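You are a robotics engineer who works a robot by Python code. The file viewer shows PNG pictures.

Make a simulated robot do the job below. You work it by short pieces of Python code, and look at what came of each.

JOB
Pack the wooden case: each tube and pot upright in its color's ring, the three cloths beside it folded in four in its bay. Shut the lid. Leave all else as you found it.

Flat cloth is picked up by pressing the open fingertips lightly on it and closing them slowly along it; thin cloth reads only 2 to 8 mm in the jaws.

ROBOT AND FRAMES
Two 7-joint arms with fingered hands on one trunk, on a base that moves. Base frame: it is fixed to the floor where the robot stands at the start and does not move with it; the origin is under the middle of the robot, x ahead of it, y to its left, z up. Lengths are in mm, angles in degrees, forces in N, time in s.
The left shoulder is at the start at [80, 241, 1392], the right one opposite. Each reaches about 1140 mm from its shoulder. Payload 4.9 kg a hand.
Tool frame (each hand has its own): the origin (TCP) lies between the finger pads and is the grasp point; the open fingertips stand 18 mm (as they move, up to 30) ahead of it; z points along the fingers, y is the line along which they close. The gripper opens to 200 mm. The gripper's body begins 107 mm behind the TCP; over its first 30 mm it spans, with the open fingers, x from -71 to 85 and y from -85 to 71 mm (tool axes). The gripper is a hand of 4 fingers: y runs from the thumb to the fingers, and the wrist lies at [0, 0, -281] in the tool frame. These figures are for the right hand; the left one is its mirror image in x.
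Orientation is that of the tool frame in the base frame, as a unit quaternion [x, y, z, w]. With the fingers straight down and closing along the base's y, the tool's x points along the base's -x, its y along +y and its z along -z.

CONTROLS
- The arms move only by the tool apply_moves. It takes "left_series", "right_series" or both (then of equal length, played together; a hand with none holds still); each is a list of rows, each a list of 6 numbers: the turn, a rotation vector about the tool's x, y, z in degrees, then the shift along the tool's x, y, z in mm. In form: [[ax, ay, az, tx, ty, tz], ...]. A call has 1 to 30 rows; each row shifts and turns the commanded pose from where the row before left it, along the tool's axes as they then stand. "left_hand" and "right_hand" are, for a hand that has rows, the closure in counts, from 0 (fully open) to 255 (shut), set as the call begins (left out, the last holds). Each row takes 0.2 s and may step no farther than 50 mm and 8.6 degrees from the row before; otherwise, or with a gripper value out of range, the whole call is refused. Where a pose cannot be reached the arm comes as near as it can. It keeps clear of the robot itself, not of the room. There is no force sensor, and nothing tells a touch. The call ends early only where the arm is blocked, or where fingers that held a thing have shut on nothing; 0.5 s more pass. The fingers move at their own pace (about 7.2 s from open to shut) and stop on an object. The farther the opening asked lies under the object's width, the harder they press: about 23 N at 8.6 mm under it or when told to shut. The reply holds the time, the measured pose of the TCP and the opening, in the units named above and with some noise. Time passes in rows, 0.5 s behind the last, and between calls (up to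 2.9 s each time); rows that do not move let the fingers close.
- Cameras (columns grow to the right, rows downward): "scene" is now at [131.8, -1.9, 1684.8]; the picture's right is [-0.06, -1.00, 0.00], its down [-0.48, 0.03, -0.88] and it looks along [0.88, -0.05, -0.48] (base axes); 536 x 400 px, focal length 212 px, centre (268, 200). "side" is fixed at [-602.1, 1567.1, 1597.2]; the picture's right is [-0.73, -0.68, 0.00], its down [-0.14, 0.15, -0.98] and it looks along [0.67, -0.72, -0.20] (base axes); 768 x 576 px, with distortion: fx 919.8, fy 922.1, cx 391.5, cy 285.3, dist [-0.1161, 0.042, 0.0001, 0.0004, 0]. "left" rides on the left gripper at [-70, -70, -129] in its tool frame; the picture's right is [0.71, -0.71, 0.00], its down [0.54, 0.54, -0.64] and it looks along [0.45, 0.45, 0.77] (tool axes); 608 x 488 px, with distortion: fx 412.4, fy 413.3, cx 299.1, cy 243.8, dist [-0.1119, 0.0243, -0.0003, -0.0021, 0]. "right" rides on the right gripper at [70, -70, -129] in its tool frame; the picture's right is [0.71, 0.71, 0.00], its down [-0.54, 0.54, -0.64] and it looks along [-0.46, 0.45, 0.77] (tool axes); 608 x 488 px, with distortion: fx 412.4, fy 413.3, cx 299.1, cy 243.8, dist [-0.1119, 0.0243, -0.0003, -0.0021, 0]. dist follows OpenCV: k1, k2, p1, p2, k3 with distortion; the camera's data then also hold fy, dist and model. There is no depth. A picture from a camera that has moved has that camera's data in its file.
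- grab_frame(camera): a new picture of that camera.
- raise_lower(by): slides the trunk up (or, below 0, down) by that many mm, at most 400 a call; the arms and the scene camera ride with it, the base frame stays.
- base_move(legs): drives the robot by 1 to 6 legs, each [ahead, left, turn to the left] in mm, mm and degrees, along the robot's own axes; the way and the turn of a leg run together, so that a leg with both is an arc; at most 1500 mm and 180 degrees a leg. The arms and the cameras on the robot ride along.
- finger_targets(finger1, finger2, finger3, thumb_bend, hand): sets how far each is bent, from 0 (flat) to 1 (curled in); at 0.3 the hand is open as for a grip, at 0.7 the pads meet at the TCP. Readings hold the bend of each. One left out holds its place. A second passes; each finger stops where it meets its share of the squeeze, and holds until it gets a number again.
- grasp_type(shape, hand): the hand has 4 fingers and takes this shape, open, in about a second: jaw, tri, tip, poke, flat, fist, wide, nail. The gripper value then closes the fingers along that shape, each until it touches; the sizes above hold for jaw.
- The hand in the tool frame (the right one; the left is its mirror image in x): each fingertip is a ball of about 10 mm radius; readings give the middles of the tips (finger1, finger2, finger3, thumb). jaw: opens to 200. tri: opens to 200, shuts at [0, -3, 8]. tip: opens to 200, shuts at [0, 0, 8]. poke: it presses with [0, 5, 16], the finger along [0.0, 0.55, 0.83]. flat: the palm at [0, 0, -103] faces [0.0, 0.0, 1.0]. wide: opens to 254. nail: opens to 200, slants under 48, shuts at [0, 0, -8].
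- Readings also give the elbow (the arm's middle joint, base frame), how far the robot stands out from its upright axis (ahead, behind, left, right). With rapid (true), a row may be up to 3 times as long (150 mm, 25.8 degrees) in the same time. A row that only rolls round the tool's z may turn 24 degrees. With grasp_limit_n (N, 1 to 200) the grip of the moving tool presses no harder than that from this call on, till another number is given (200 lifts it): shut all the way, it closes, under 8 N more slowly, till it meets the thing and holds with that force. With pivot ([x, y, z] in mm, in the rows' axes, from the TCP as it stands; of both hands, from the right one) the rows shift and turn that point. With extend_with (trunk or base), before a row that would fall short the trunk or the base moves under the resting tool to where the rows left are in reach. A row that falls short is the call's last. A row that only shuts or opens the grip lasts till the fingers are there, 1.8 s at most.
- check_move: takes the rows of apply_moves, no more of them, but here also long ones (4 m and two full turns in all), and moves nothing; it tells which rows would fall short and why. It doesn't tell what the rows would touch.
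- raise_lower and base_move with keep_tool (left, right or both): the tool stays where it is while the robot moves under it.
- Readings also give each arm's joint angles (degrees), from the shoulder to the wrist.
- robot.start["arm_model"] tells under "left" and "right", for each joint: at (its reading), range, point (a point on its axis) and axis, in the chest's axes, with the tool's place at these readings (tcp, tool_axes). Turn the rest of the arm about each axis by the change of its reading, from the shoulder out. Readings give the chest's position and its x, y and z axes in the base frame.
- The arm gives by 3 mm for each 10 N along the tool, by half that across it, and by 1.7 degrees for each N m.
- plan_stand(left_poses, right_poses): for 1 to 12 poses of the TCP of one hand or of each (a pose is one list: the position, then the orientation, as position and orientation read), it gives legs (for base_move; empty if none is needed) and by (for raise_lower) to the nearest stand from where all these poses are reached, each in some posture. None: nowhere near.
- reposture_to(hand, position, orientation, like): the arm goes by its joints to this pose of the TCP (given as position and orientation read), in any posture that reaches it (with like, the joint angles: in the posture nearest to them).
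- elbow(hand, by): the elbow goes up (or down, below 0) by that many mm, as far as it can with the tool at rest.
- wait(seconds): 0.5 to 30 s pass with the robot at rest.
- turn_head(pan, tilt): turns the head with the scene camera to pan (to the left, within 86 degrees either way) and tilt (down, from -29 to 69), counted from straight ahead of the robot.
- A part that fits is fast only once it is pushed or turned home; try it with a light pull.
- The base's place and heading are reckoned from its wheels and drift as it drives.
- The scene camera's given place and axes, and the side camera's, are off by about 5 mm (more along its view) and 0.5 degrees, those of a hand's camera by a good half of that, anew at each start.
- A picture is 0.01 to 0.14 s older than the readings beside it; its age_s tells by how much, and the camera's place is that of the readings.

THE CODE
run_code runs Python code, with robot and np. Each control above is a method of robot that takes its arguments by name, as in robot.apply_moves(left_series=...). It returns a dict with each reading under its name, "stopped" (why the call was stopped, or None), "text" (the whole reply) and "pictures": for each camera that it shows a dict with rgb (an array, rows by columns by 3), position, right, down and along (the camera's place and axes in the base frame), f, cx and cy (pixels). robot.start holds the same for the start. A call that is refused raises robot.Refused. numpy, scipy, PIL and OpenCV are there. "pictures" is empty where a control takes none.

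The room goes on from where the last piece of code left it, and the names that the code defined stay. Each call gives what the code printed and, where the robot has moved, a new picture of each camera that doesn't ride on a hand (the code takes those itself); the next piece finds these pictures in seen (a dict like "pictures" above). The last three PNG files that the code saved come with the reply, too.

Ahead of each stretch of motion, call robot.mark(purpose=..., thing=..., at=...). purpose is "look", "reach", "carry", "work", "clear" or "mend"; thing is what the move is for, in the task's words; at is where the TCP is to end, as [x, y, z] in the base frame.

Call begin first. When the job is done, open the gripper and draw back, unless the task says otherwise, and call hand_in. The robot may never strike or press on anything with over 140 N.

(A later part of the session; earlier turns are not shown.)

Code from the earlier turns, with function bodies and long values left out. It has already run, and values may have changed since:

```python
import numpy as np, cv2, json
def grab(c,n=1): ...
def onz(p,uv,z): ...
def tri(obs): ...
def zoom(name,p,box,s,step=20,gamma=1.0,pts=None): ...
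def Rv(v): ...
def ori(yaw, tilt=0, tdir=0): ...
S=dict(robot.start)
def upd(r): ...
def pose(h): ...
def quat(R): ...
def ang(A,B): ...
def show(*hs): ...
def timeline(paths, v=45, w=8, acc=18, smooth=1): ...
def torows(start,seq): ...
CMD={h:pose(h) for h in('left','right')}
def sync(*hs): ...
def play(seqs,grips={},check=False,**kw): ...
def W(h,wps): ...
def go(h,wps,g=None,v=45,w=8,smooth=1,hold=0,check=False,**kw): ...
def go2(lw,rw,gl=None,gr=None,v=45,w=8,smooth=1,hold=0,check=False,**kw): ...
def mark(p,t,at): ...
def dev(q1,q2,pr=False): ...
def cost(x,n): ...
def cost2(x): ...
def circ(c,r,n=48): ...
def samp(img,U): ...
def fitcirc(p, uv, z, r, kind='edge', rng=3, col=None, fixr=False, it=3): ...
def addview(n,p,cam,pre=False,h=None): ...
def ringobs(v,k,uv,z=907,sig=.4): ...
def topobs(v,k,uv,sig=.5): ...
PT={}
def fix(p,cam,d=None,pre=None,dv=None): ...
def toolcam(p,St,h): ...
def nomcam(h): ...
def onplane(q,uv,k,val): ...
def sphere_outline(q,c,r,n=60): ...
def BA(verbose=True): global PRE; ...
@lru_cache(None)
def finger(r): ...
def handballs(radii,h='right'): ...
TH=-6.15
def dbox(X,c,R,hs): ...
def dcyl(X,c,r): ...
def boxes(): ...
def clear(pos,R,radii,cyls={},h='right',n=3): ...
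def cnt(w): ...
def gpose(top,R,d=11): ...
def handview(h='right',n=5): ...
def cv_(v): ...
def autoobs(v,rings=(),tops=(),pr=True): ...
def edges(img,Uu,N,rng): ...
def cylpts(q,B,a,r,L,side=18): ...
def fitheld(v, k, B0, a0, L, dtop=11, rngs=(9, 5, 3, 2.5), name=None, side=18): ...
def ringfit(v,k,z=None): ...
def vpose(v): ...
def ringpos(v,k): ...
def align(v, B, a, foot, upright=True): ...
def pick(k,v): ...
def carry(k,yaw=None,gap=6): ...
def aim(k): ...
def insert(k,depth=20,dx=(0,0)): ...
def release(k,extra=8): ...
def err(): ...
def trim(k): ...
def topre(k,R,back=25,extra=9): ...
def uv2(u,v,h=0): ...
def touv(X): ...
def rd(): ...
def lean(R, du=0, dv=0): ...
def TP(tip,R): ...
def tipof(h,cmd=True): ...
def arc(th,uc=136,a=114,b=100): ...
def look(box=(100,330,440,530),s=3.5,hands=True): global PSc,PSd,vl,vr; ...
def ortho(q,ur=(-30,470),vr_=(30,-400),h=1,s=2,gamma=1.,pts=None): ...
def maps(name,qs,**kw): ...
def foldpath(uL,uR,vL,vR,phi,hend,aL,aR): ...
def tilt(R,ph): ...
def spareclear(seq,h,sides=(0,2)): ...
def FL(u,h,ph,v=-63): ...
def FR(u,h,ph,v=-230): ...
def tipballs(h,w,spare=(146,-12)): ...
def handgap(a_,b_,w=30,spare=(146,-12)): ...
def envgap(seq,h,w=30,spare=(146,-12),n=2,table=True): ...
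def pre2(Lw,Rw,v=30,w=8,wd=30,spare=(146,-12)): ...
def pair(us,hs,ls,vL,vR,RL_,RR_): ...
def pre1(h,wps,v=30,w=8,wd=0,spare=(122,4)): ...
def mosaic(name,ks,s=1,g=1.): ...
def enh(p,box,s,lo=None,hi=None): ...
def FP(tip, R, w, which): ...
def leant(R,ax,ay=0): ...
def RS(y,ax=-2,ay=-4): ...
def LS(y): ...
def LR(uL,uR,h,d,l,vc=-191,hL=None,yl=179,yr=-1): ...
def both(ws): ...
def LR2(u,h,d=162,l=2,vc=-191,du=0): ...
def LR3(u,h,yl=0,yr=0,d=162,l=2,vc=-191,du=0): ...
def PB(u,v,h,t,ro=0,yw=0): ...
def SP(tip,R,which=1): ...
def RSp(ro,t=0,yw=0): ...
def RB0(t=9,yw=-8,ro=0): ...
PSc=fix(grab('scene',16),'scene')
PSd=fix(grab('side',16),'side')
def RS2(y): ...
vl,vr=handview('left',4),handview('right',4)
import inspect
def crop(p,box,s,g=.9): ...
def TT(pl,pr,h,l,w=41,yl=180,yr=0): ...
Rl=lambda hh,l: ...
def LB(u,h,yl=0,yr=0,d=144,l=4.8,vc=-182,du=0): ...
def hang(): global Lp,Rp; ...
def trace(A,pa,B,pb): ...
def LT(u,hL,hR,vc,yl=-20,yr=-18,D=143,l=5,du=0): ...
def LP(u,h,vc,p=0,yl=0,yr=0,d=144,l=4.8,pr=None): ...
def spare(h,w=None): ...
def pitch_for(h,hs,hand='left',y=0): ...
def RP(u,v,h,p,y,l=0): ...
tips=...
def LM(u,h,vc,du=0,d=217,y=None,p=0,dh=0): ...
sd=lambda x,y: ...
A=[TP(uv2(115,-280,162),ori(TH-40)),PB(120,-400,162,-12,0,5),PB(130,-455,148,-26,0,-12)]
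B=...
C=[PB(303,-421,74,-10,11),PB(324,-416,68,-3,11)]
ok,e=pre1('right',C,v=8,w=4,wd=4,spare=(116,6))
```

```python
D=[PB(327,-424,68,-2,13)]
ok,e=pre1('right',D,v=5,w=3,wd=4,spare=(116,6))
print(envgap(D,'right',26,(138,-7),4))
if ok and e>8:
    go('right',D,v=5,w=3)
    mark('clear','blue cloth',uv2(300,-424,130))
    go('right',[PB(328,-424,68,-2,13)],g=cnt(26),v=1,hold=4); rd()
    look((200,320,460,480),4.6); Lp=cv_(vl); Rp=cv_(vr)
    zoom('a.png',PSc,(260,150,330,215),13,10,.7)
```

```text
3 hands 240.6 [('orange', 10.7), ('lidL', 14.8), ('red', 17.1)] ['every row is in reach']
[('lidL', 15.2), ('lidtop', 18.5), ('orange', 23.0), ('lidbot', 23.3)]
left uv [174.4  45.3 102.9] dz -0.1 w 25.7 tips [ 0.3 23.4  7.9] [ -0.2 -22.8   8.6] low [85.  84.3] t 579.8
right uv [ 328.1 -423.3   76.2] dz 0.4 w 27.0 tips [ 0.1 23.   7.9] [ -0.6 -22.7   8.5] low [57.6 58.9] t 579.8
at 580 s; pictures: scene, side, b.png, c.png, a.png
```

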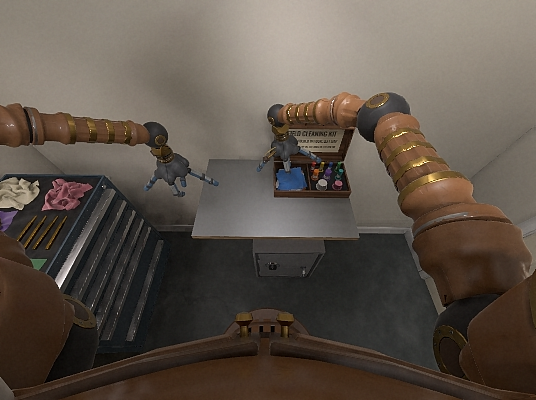

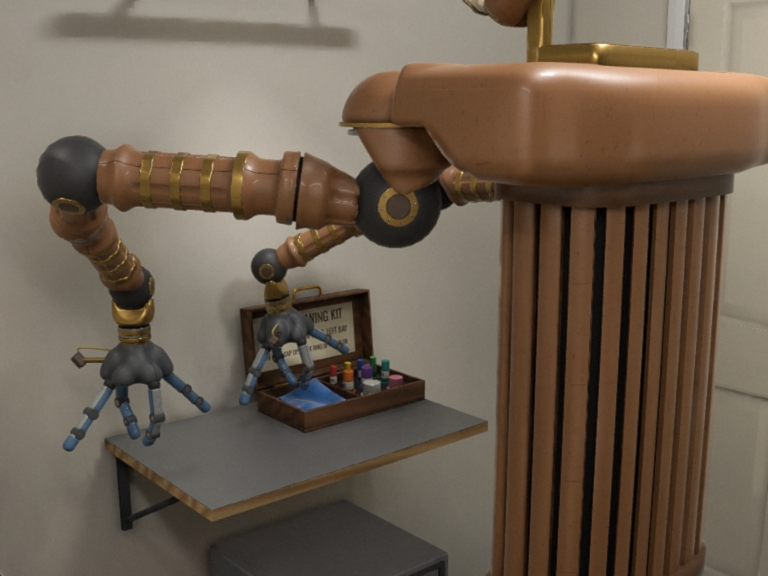

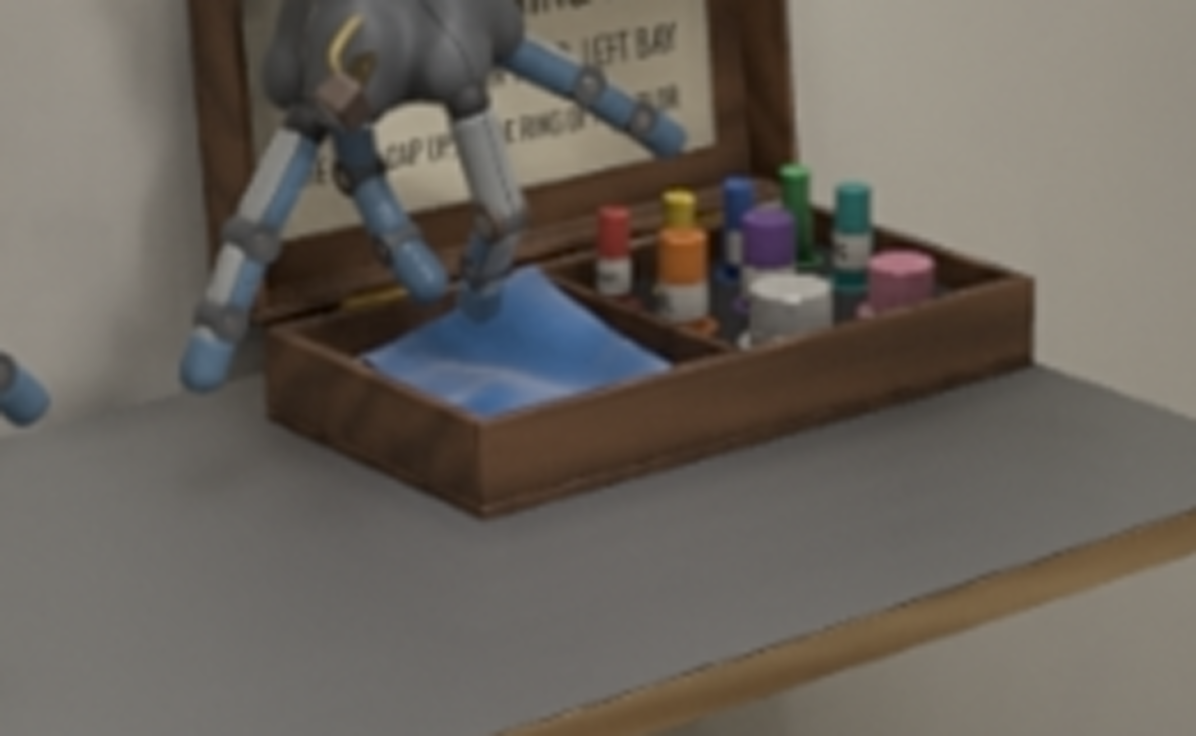

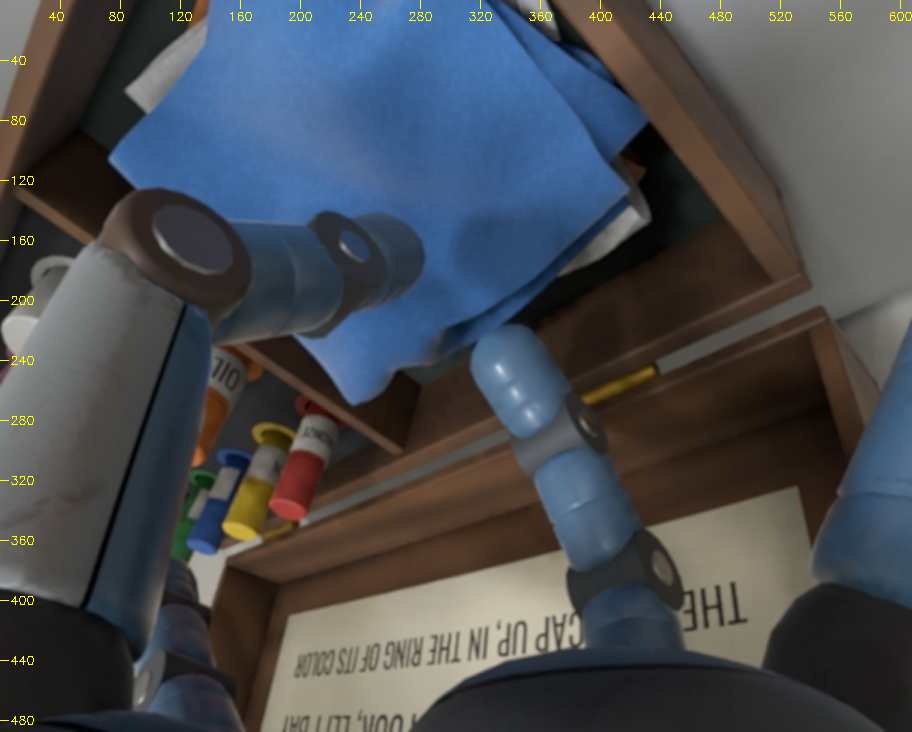

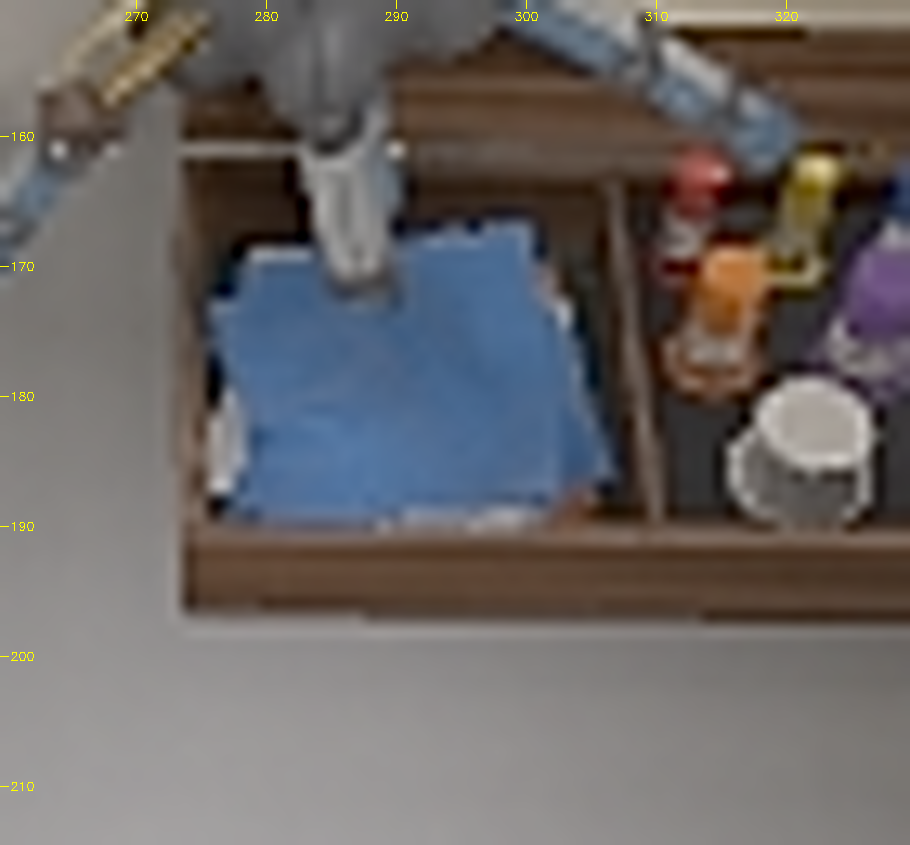

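```python
sd=lambda x,y: (200+x/4.6,320+y/4.6)
for n,ob in [('RR corner',[(Rp,(237,269)),(PSd,sd(533,266))]),('RR corner sc',[(Rp,(237,269)),(PSc,(300.3,166.7))]),('LR corner',[(Rp,(419,126)),(PSc,(278.5,169.3))]),('FR corner',[(Rp,(72,106)),(PSc,(306.5,186.3))])]:
    X,e=tri(ob); print(n,touv(X),e)
for k,v in PT.items(): print(k,touv(v),end='; ')
zoom('a.png',PSd,(280,275,335,310),20,5,.8)
PSd2=fix(grab('side',20),'side'); zoom('a.png',PSd2,(280,275,335,310),20,5,.8)
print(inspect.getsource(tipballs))
```

```text
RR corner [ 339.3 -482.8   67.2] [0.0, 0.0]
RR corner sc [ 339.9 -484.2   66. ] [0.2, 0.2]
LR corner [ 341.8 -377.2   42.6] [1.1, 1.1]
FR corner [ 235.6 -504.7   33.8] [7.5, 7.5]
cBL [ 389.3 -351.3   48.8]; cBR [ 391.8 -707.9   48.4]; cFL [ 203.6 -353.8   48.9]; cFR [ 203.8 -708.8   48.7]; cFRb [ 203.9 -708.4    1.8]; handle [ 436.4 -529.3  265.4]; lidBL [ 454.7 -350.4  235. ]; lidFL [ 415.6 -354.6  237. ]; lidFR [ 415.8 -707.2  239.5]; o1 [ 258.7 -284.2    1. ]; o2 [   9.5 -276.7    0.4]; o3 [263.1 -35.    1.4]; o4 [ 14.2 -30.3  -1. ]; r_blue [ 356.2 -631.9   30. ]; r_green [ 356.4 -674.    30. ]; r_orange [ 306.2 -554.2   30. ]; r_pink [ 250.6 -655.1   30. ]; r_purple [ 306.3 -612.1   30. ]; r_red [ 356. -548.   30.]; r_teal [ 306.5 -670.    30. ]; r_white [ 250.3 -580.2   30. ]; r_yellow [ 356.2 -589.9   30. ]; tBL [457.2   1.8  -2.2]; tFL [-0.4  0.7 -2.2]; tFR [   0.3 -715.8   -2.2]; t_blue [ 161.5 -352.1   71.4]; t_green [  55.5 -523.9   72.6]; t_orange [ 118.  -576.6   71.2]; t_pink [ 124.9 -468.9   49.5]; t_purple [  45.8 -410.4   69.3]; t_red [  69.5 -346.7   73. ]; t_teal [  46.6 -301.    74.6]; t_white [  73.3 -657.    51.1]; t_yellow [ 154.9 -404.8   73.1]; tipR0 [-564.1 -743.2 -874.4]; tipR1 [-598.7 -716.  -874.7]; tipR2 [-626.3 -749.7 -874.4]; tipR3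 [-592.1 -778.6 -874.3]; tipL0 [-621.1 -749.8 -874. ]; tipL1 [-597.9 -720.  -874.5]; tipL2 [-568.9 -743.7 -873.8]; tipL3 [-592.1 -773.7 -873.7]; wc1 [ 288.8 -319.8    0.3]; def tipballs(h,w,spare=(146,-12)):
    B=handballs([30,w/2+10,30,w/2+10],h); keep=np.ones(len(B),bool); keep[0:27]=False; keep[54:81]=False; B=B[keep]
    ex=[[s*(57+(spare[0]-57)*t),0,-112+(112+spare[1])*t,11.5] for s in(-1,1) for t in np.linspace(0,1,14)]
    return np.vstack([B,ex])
at 580 s; pictures: a.png
```

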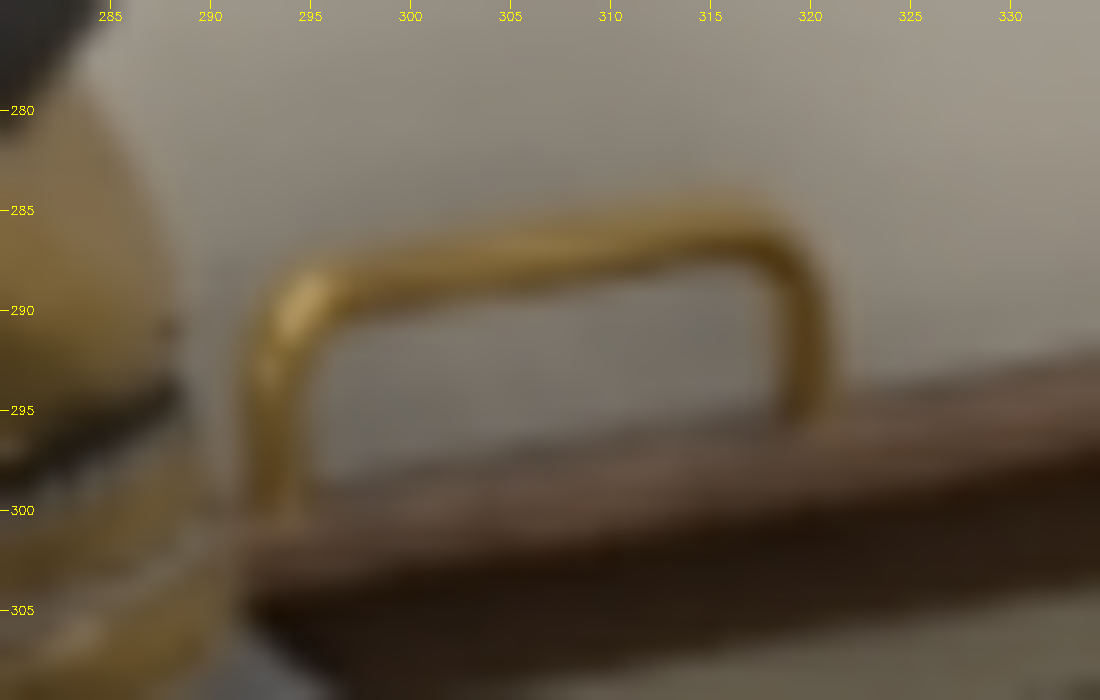

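```python
print(S['right_fingertips'])
sp=np.array(S['right_fingertips'])[[0,2]]; sp=sp[np.argmin(sp[:,0])]; print(sp)
def SQ(u,v,h,ro,t=0,yw=0):
    R=RSp(ro,t,yw); return (uv2(u,v,h)-R@sp,R)
E=[PB(312,-415,96,2,8,5),SQ(338,-490,100,-14,4,16),SQ(340,-477,80,-22,4,20),SQ(341,-476,44,-22,4,20)]
for w in E: print(touv(w[0]),envgap([w],'right',27,(abs(sp[0]),sp[2]),3))
ok,e=pre1('right',E,v=[12,16,12,7],w=7,wd=27,spare=(abs(sp[0]),sp[2]))
```

```text
[[146.5, 0.4, -13.3], [0.1, 23.0, 7.9], [-146.0, -0.3, -13.2], [-0.6, -22.7, 8.5]]
[-146.    -0.3  -13.2]
[ 311.7 -413.9  103.9] [('lidtop', 38.5), ('lidL', 39.7), ('orange', 46.2)]
[ 299.1 -349.9  118.5] [('lidL', 41.0), ('red', 46.1), ('left', 48.9)]
[ 291.4 -343.5  116. ] [('back', 41.6), ('left', 45.8), ('lidbot', 46.7)]
[ 292.4 -342.5   80. ] [('left', 10.7), ('back', 30.3), ('shelf', 33.6)]
15 hands 109.4 [('left', 10.7), ('lidL', 19.1), ('lidtop', 20.1)] ['every row is in reach']
at 580 s; pictures: scene, side
```

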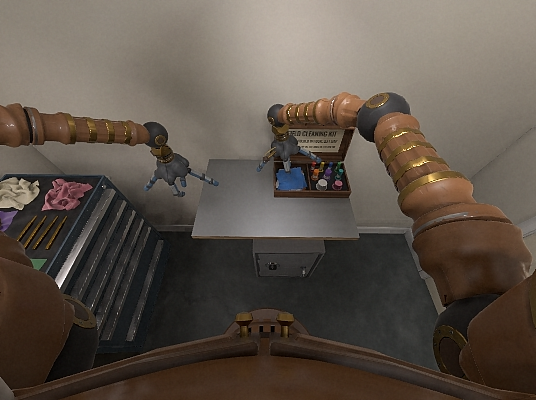

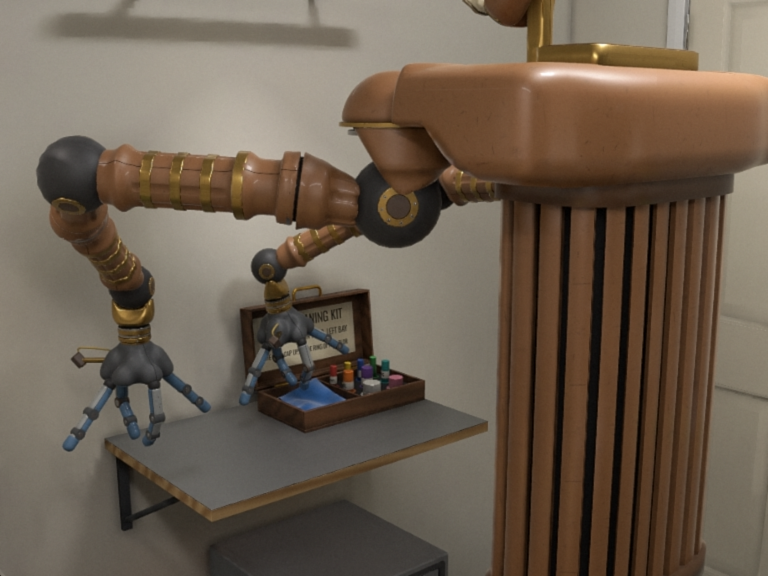

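```python
E=[PB(312,-415,96,2,8,5),SQ(333,-488,102,-15,4,16),SQ(333,-475,82,-25,4,20),SQ(336,-474,39,-26,4,20)]
ok,e=pre1('right',E,v=[12,16,12,8],w=7,wd=27,spare=(146,-13))
if ok and e>8:
    mark('work','blue cloth',E[-1][0])
    go('right',E,v=[12,16,12,8],w=7,hold=1); rd()
    F=[SQ(333,-474,85,-25,6,19),PB(270,-400,175,22,-10,10)]
    mark('reach','lid',uv2(430,-530,265))
    go('right',F,v=[12,22],w=7); rd()
    look((200,270,460,450),4.6); Lp=cv_(vl); Rp=cv_(vr)
    zoom('a.png',PSc,(260,110,360,215),9,10,.7)
```

```text
15 hands 115.1 [('left', 14.5), ('lidL', 19.3), ('lidtop', 20.2)] ['every row is in reach']
left uv [174.5  45.2 102.9] dz -0.1 w 25.7 tips [ 0.3 23.4  7.9] [ -0.2 -22.8   8.6] low [85.  84.3] t 583.1
right uv [ 287.3 -344.4   84.4] dz 0.2 w 27.0 tips [ 0.1 23.   7.9] [ -0.6 -22.7   8.5] low [72.1 61.9] t 583.1
left uv [174.6  44.8 102.9] dz -0.1 w 25.7 tips [ 0.3 23.4  7.9] [ -0.2 -22.8   8.6] low [85.  84.3] t 585.5
right uv [ 267.2 -402.1  182.2] dz -0.1 w 27.0 tips [ 0.1 23.   7.9] [ -0.6 -22.7   8.5] low [174.1 155.4] t 585.5
at 585 s; pictures: scene, side, b.png, c.png, a.png
```

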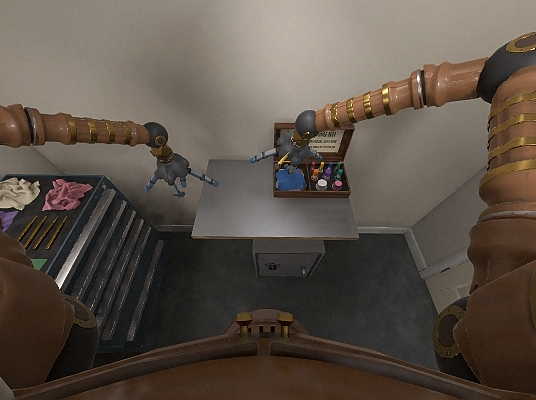

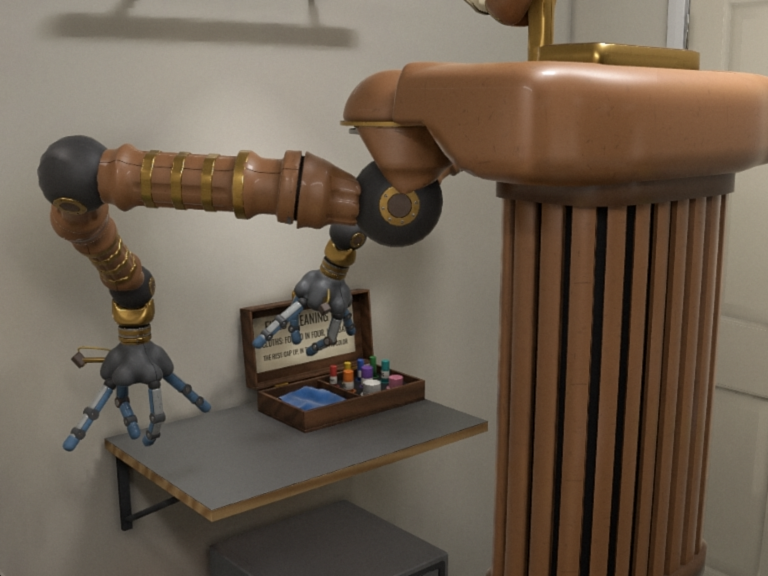

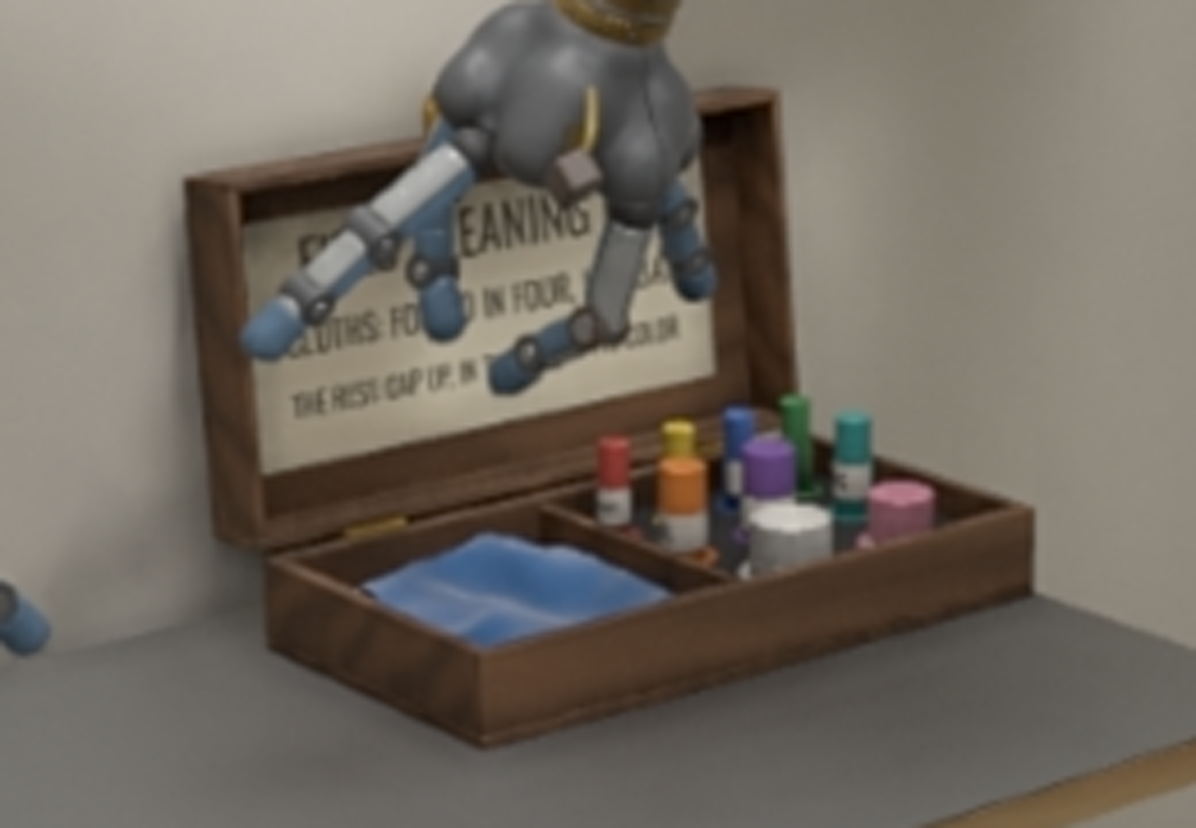

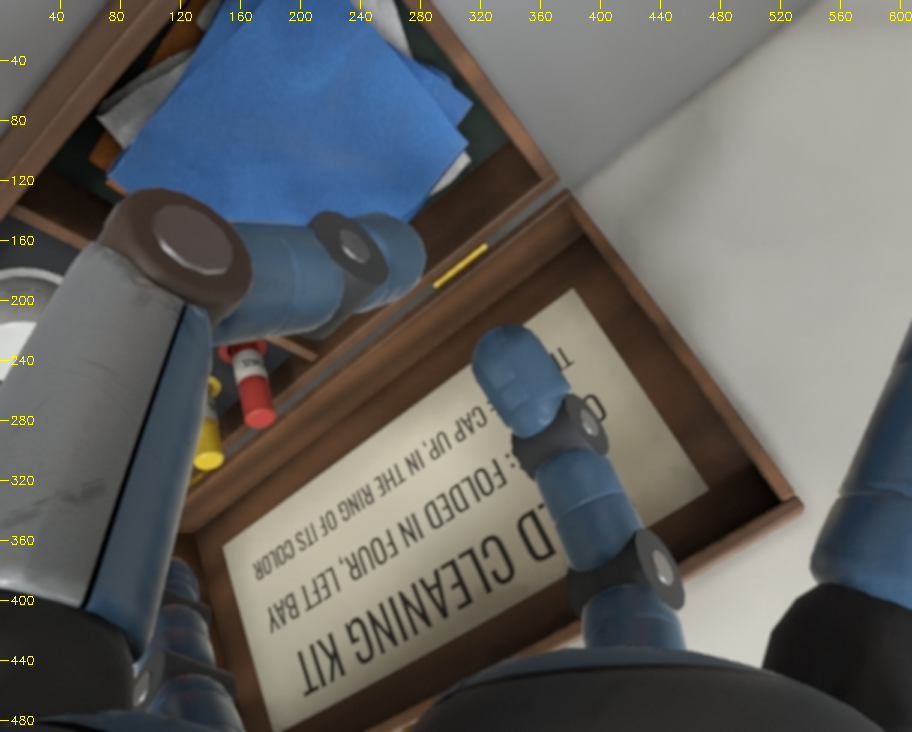

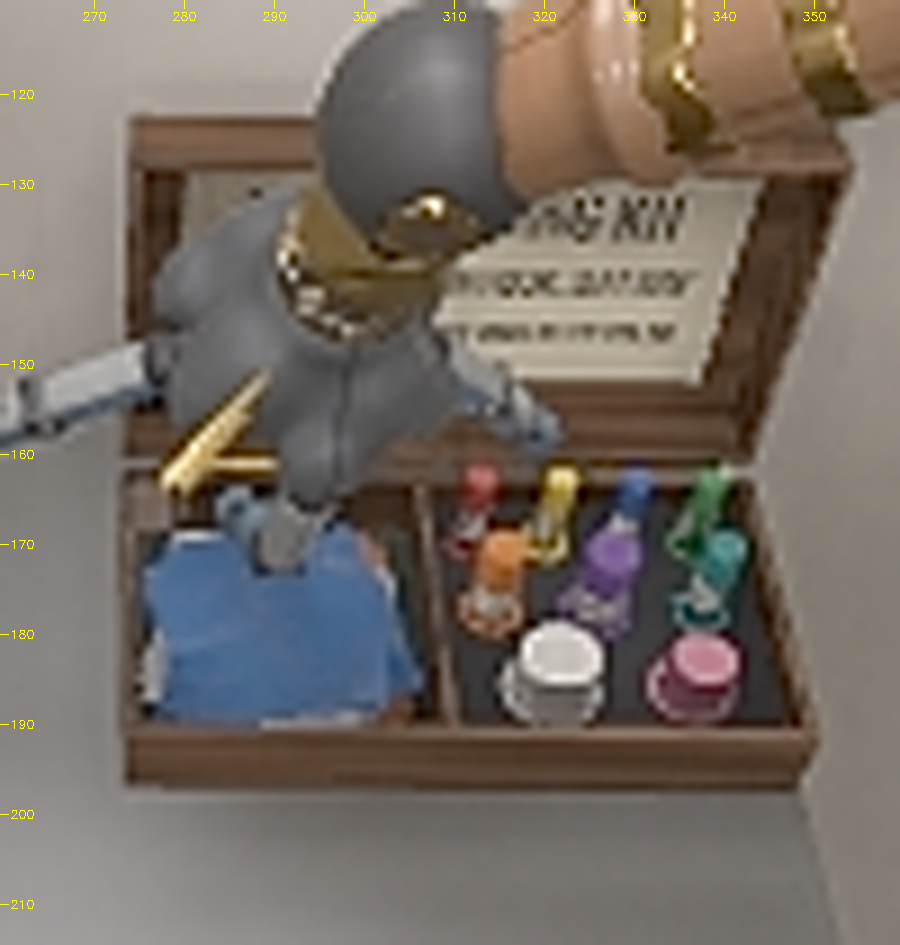

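```python
sd=lambda x,y: (200+x/4.6,270+y/4.6)
for n,ob in [('hinge L end',[(Rp,(324,164)),(PSd,sd(346,531))]),('hinge R end',[(Rp,(289,191)),(PSd,sd(408,520))]),('lid top front L',[(Rp,(535,137+200)),(PSd,sd(237,188)),(PSc,(274,128))]),('lid bottom front L',[(Rp,(379,125)),(PSd,sd(260,545))]),('case BL',[(Rp,(373,117)),(PSd,sd(270,558))])]:
    X,e=tri(ob); print(n,touv(X),e)
G=[PB(300,-470,255,42,-3,3),PB(345,-528,300,52,0,0)]
ok,e=pre1('right',G,v=22,w=7,wd=27,spare=(146,-13))
show('right'); print(S['chest_position'] if 'chest_position' in S else [k for k in S])
```

```text
hinge L end [ 395.9 -404.4   50.6] [0.1, 0.1]
hinge R end [ 395.6 -442.    49.3] [0.9, 0.9]
lid top front L [ 407.7 -352.3  239.4] [1.8, 2.0, 0.9]
lid bottom front L [ 395.4 -351.6   54.3] [0.5, 0.5]
case BL [ 388.2 -352.    49.6] [1.2, 1.2]
10 hands 178.3 [('handle', 83.2), ('lidtop', 86.9), ('wall', 92.7)] ['every row is in reach']
right [ 894.4  250.  1064.2] z [0.392, 0.116, -0.913] yaw -89.4 w 27.0 q [30.0, 104.1, -121.6, 104.6, 71.2, -42.1, 78.0] t 585.5
['stopped', 'text', 'clock', 'left_position', 'left_orientation', 'left_grip_width', 'left_shape', 'left_bend', 'left_fingertips', 'left_joint angles', 'left_elbow', 'right_position', 'right_orientation', 'right_grip_width', 'right_shape', 'right_bend', 'right_fingertips', 'right_joint angles', 'right_elbow', 'trunk travel left (down, up)', 'robot x, y, heading', 'stands out', 'chest position', 'chest axes', 'head pan, tilt', 'pictures', 'arm_model', "right joints allow a turn about the tool's z of", "left joints allow a turn about the tool's z of", 'stopped in row 14 (right hand)']
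at 585 s; pictures: scene, side
```

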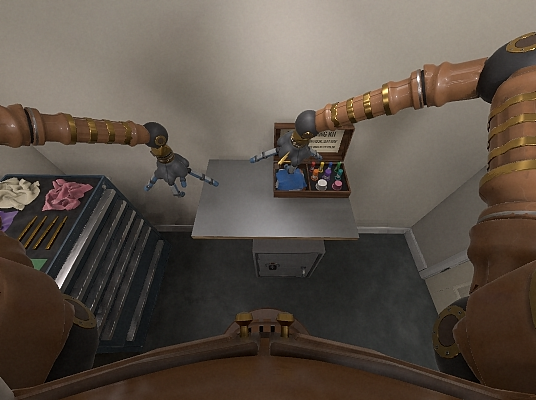

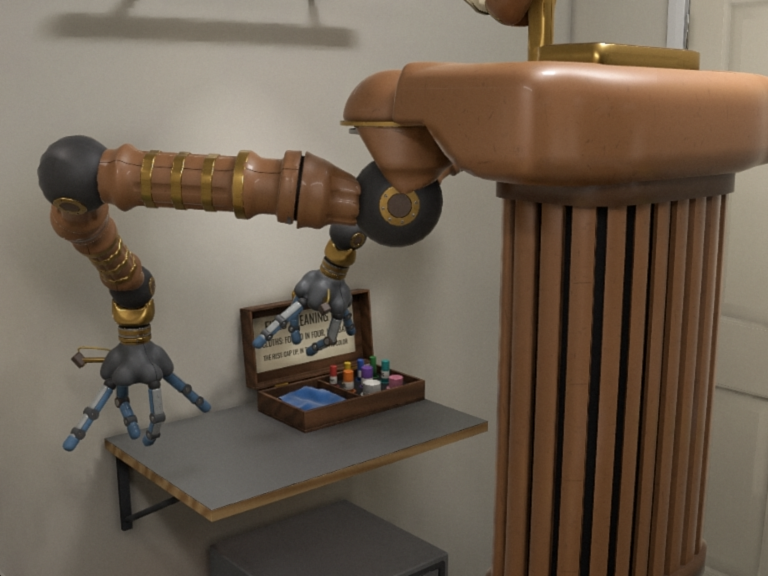

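```python
HU,HH=395.5,50.5
def arc(a,r=217): return HU+r*np.cos(np.radians(a)),HH+r*np.sin(np.radians(a))
full=G+[PB(430,-530,265,52)]+[PB(arc(a)[0],-530,arc(a)[1],t) for a,t in[(100,48),(125,48),(150,52),(175,58)]]+[PB(110,-530,90,58)]
r=robot.check_move(right_series=torows(CMD['right'],[(p,R) for p,R in full])); print(r['text'])
for p,R in full: print(touv(p),touv(p-R[:,2]*281))
```

```text
every row is in reach
right fingertips at the last pose, as now bent (base frame): [[722.0, 286.0, 983.0], [736.0, 137.0, 992.0], [690.0, -5.0, 984.0], [712.0, 140.0, 953.0]]
[ 294.6 -470.3  260.9] [ 106.6 -481.2  469.5]
[ 338.7 -528.   304.9] [ 117.3 -528.   477.9]
[ 423.7 -530.   269.9] [ 202.3 -530.   442.9]
[ 351.9 -530.   269.6] [ 143.  -530.   457.6]
[ 265.1 -530.   233.6] [  56.3 -530.   421.6]
[ 201.3 -530.   163.9] [ -20.2 -530.   336.9]
[ 172.5 -530.    73.7] [ -65.8 -530.   222.6]
[ 103.2 -530.    94.2] [-135.1 -530.   243.1]
at 585 s; pictures: scene, side
```

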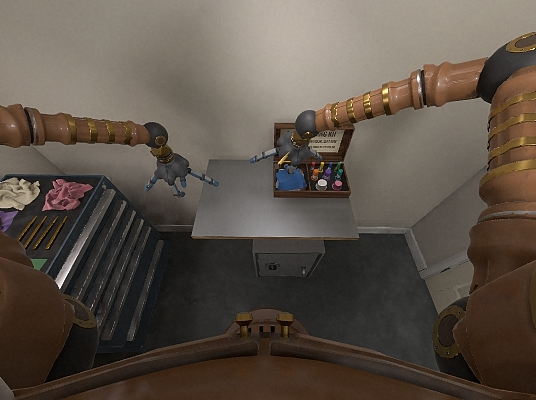

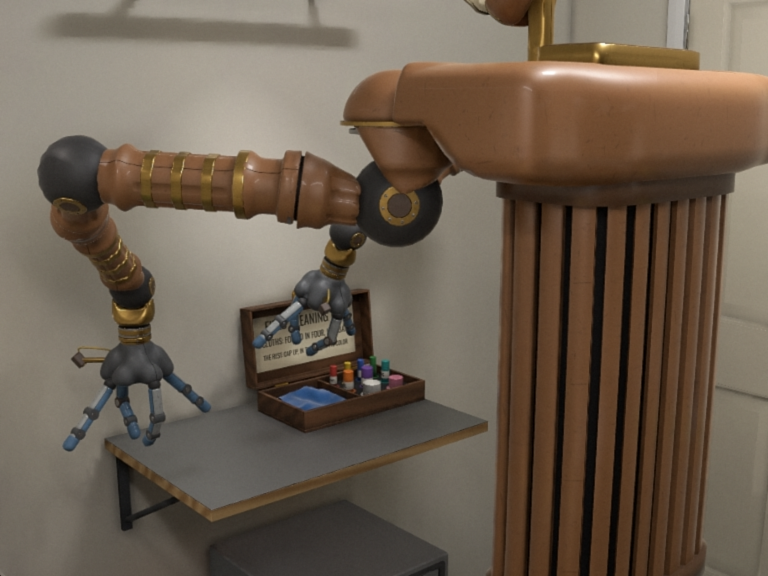

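```python
print('elbow',touv(np.array(S['right_elbow'])),'room corner',touv(onz(PSc,(405,232),0)),touv(onz(PSc,(420,280),0)))
mark('reach','lid',uv2(425,-530,270))
go('right',G,g=cnt(18),v=22,w=7); rd(); print('elbow',touv(np.array(S['right_elbow'])))
look((220,220,420,360),6); Lp=cv_(vl); Rp=cv_(vr)
zoom('c.png',Rp,(0,0,608,488),1.9,40,.9)
zoom('a.png',PSc,(260,90,360,170),11,10,.7)
```

```text
elbow [ -10.  -754.8  666. ] room corner [  455.3 -1551.7  -882. ] [   42.6 -1521.2  -882. ]
left uv [174.5  44.9 103.2] dz 0.2 w 25.7 tips [ 0.3 23.4  7.9] [ -0.2 -22.8   8.6] low [85.3 84.6] t 587.9
right uv [ 338.2 -529.1  305.5] dz 0.6 w 18.9 tips [ 0.1 18.4  8. ] [  0.9 -18.5   7.8] low [305.  276.1] t 587.9
elbow [ -69.7 -835.7  696. ]
at 588 s; pictures: scene, side, b.png, c.png, a.png
```

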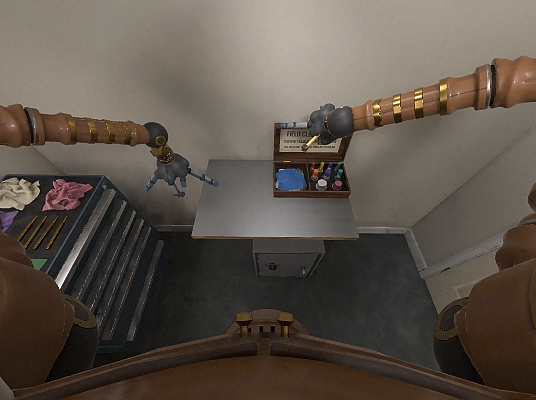

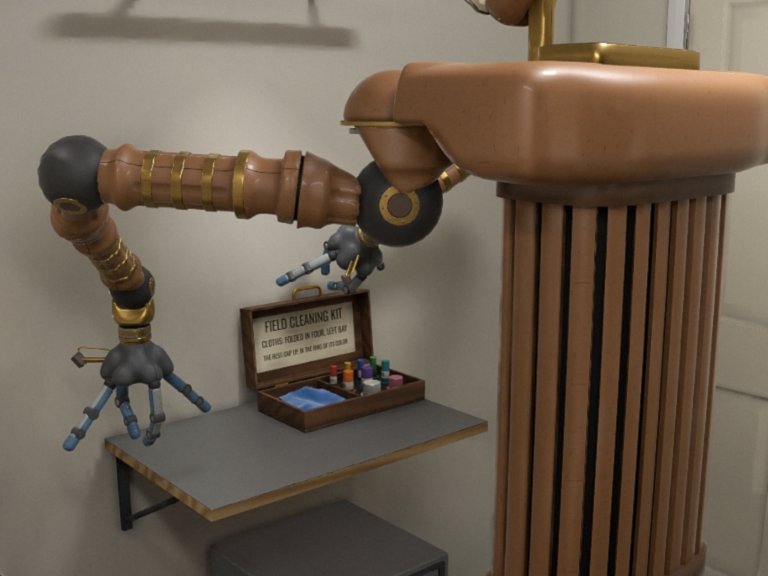

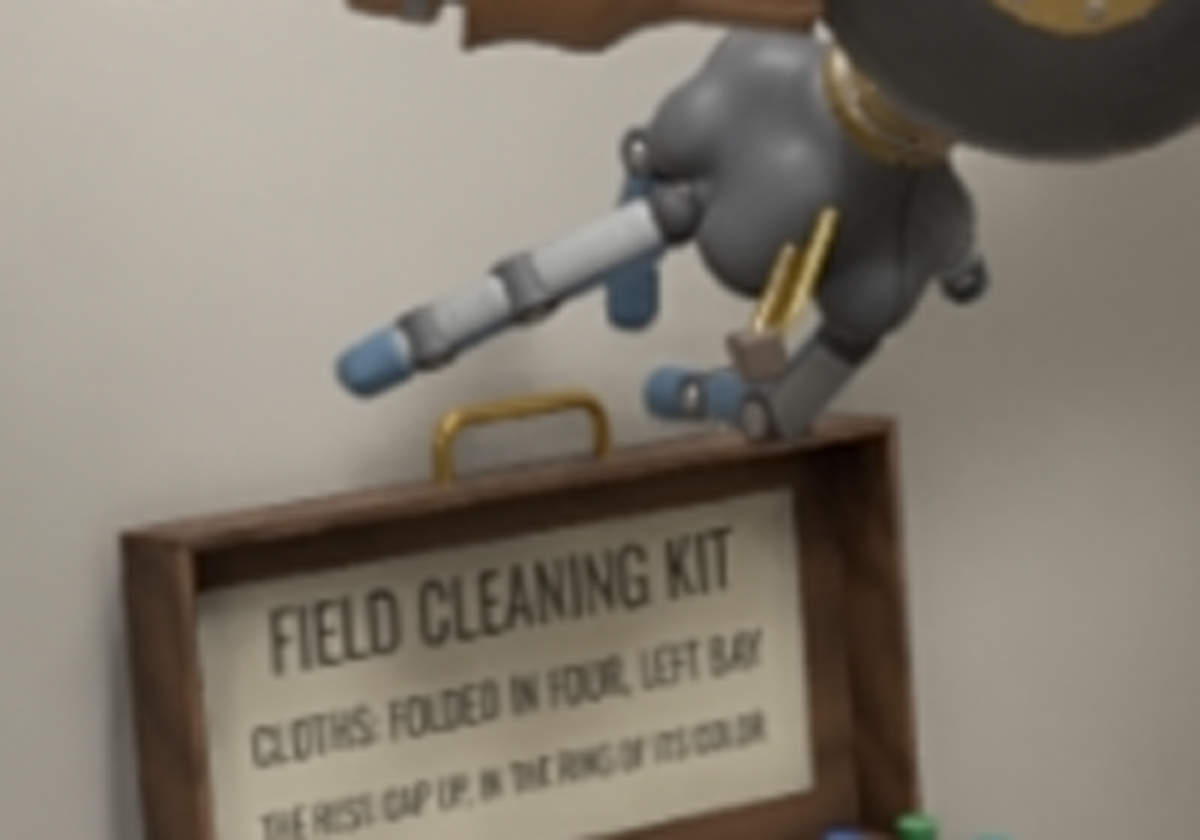

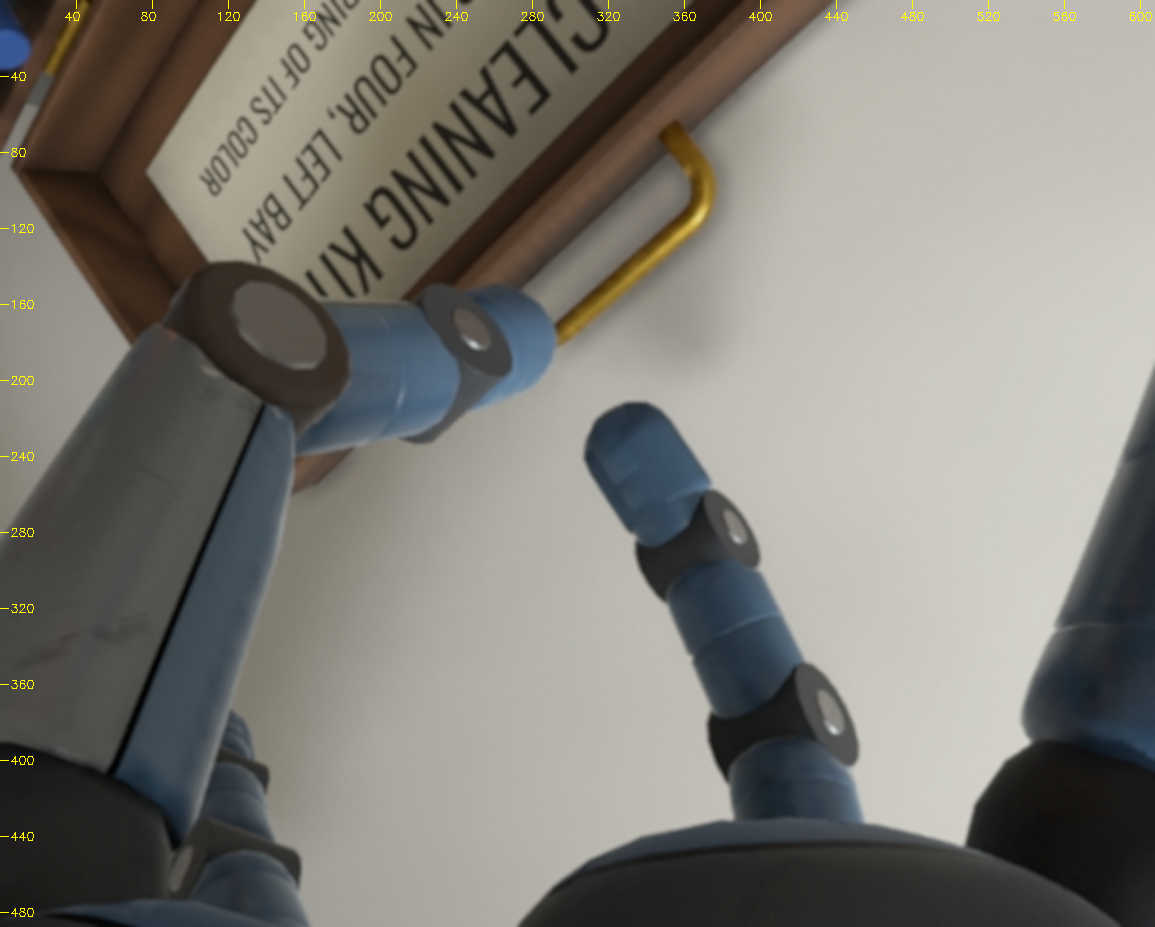

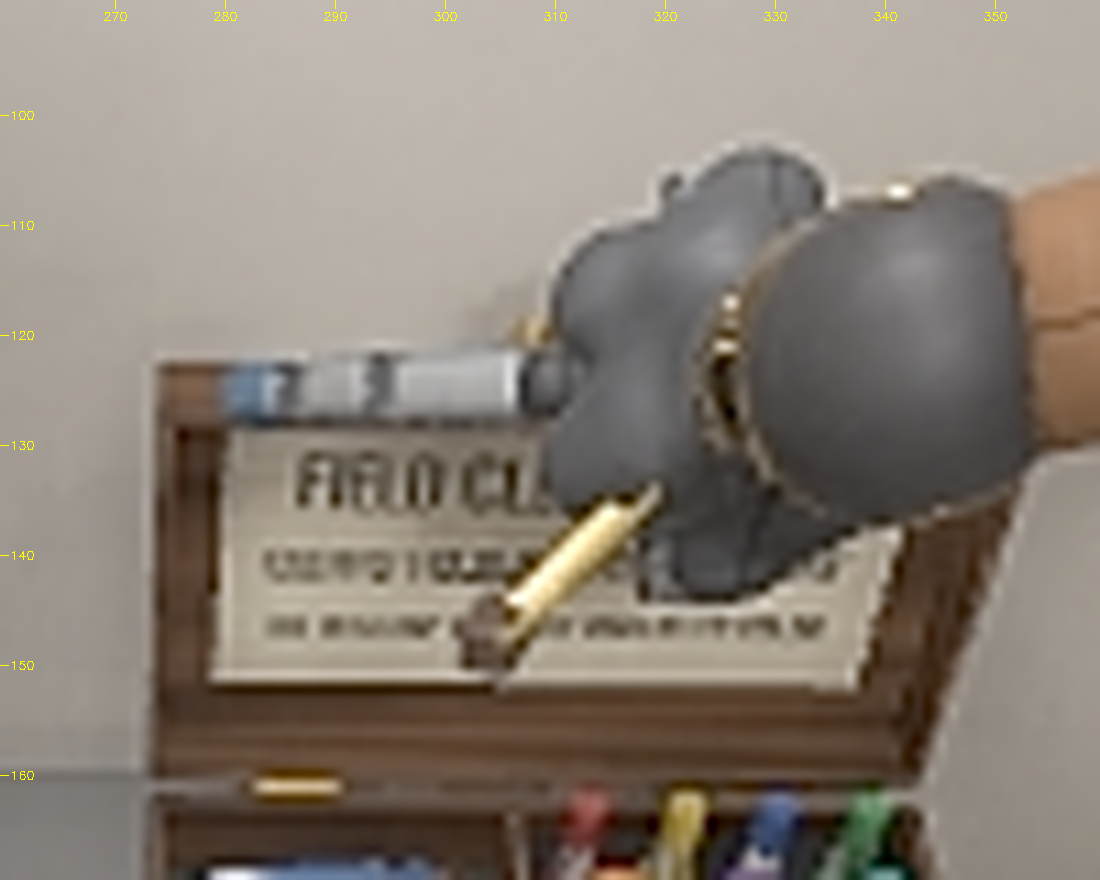

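```python
look(box=(240,250,400,420),s=6)
Rp=cv_(vr)
zoom('a.png',Rp,(200,0,480,260),4,20,.9)
print(S.keys()); print(tips('right'))
```

```text
dict_keys(['stopped', 'text', 'clock', 'left_position', 'left_orientation', 'left_grip_width', 'left_shape', 'left_bend', 'left_fingertips', 'left_joint angles', 'left_elbow', 'right_position', 'right_orientation', 'right_grip_width', 'right_shape', 'right_bend', 'right_fingertips', 'right_joint angles', 'right_elbow', 'trunk travel left (down, up)', 'robot x, y, heading', 'stands out', 'chest position', 'chest axes', 'head pan, tilt', 'pictures', 'arm_model', "right joints allow a turn about the tool's z of", "left joints allow a turn about the tool's z of", 'stopped in row 14 (right hand)'])
[array([ 327.8, -382.6,  314.2]), array([ 355.9, -529. ,  315. ]), array([ 327.7, -673.7,  313.5]), array([ 332.9, -528.2,  286.1])]
at 588 s; pictures: b.png, c.png, a.png
```

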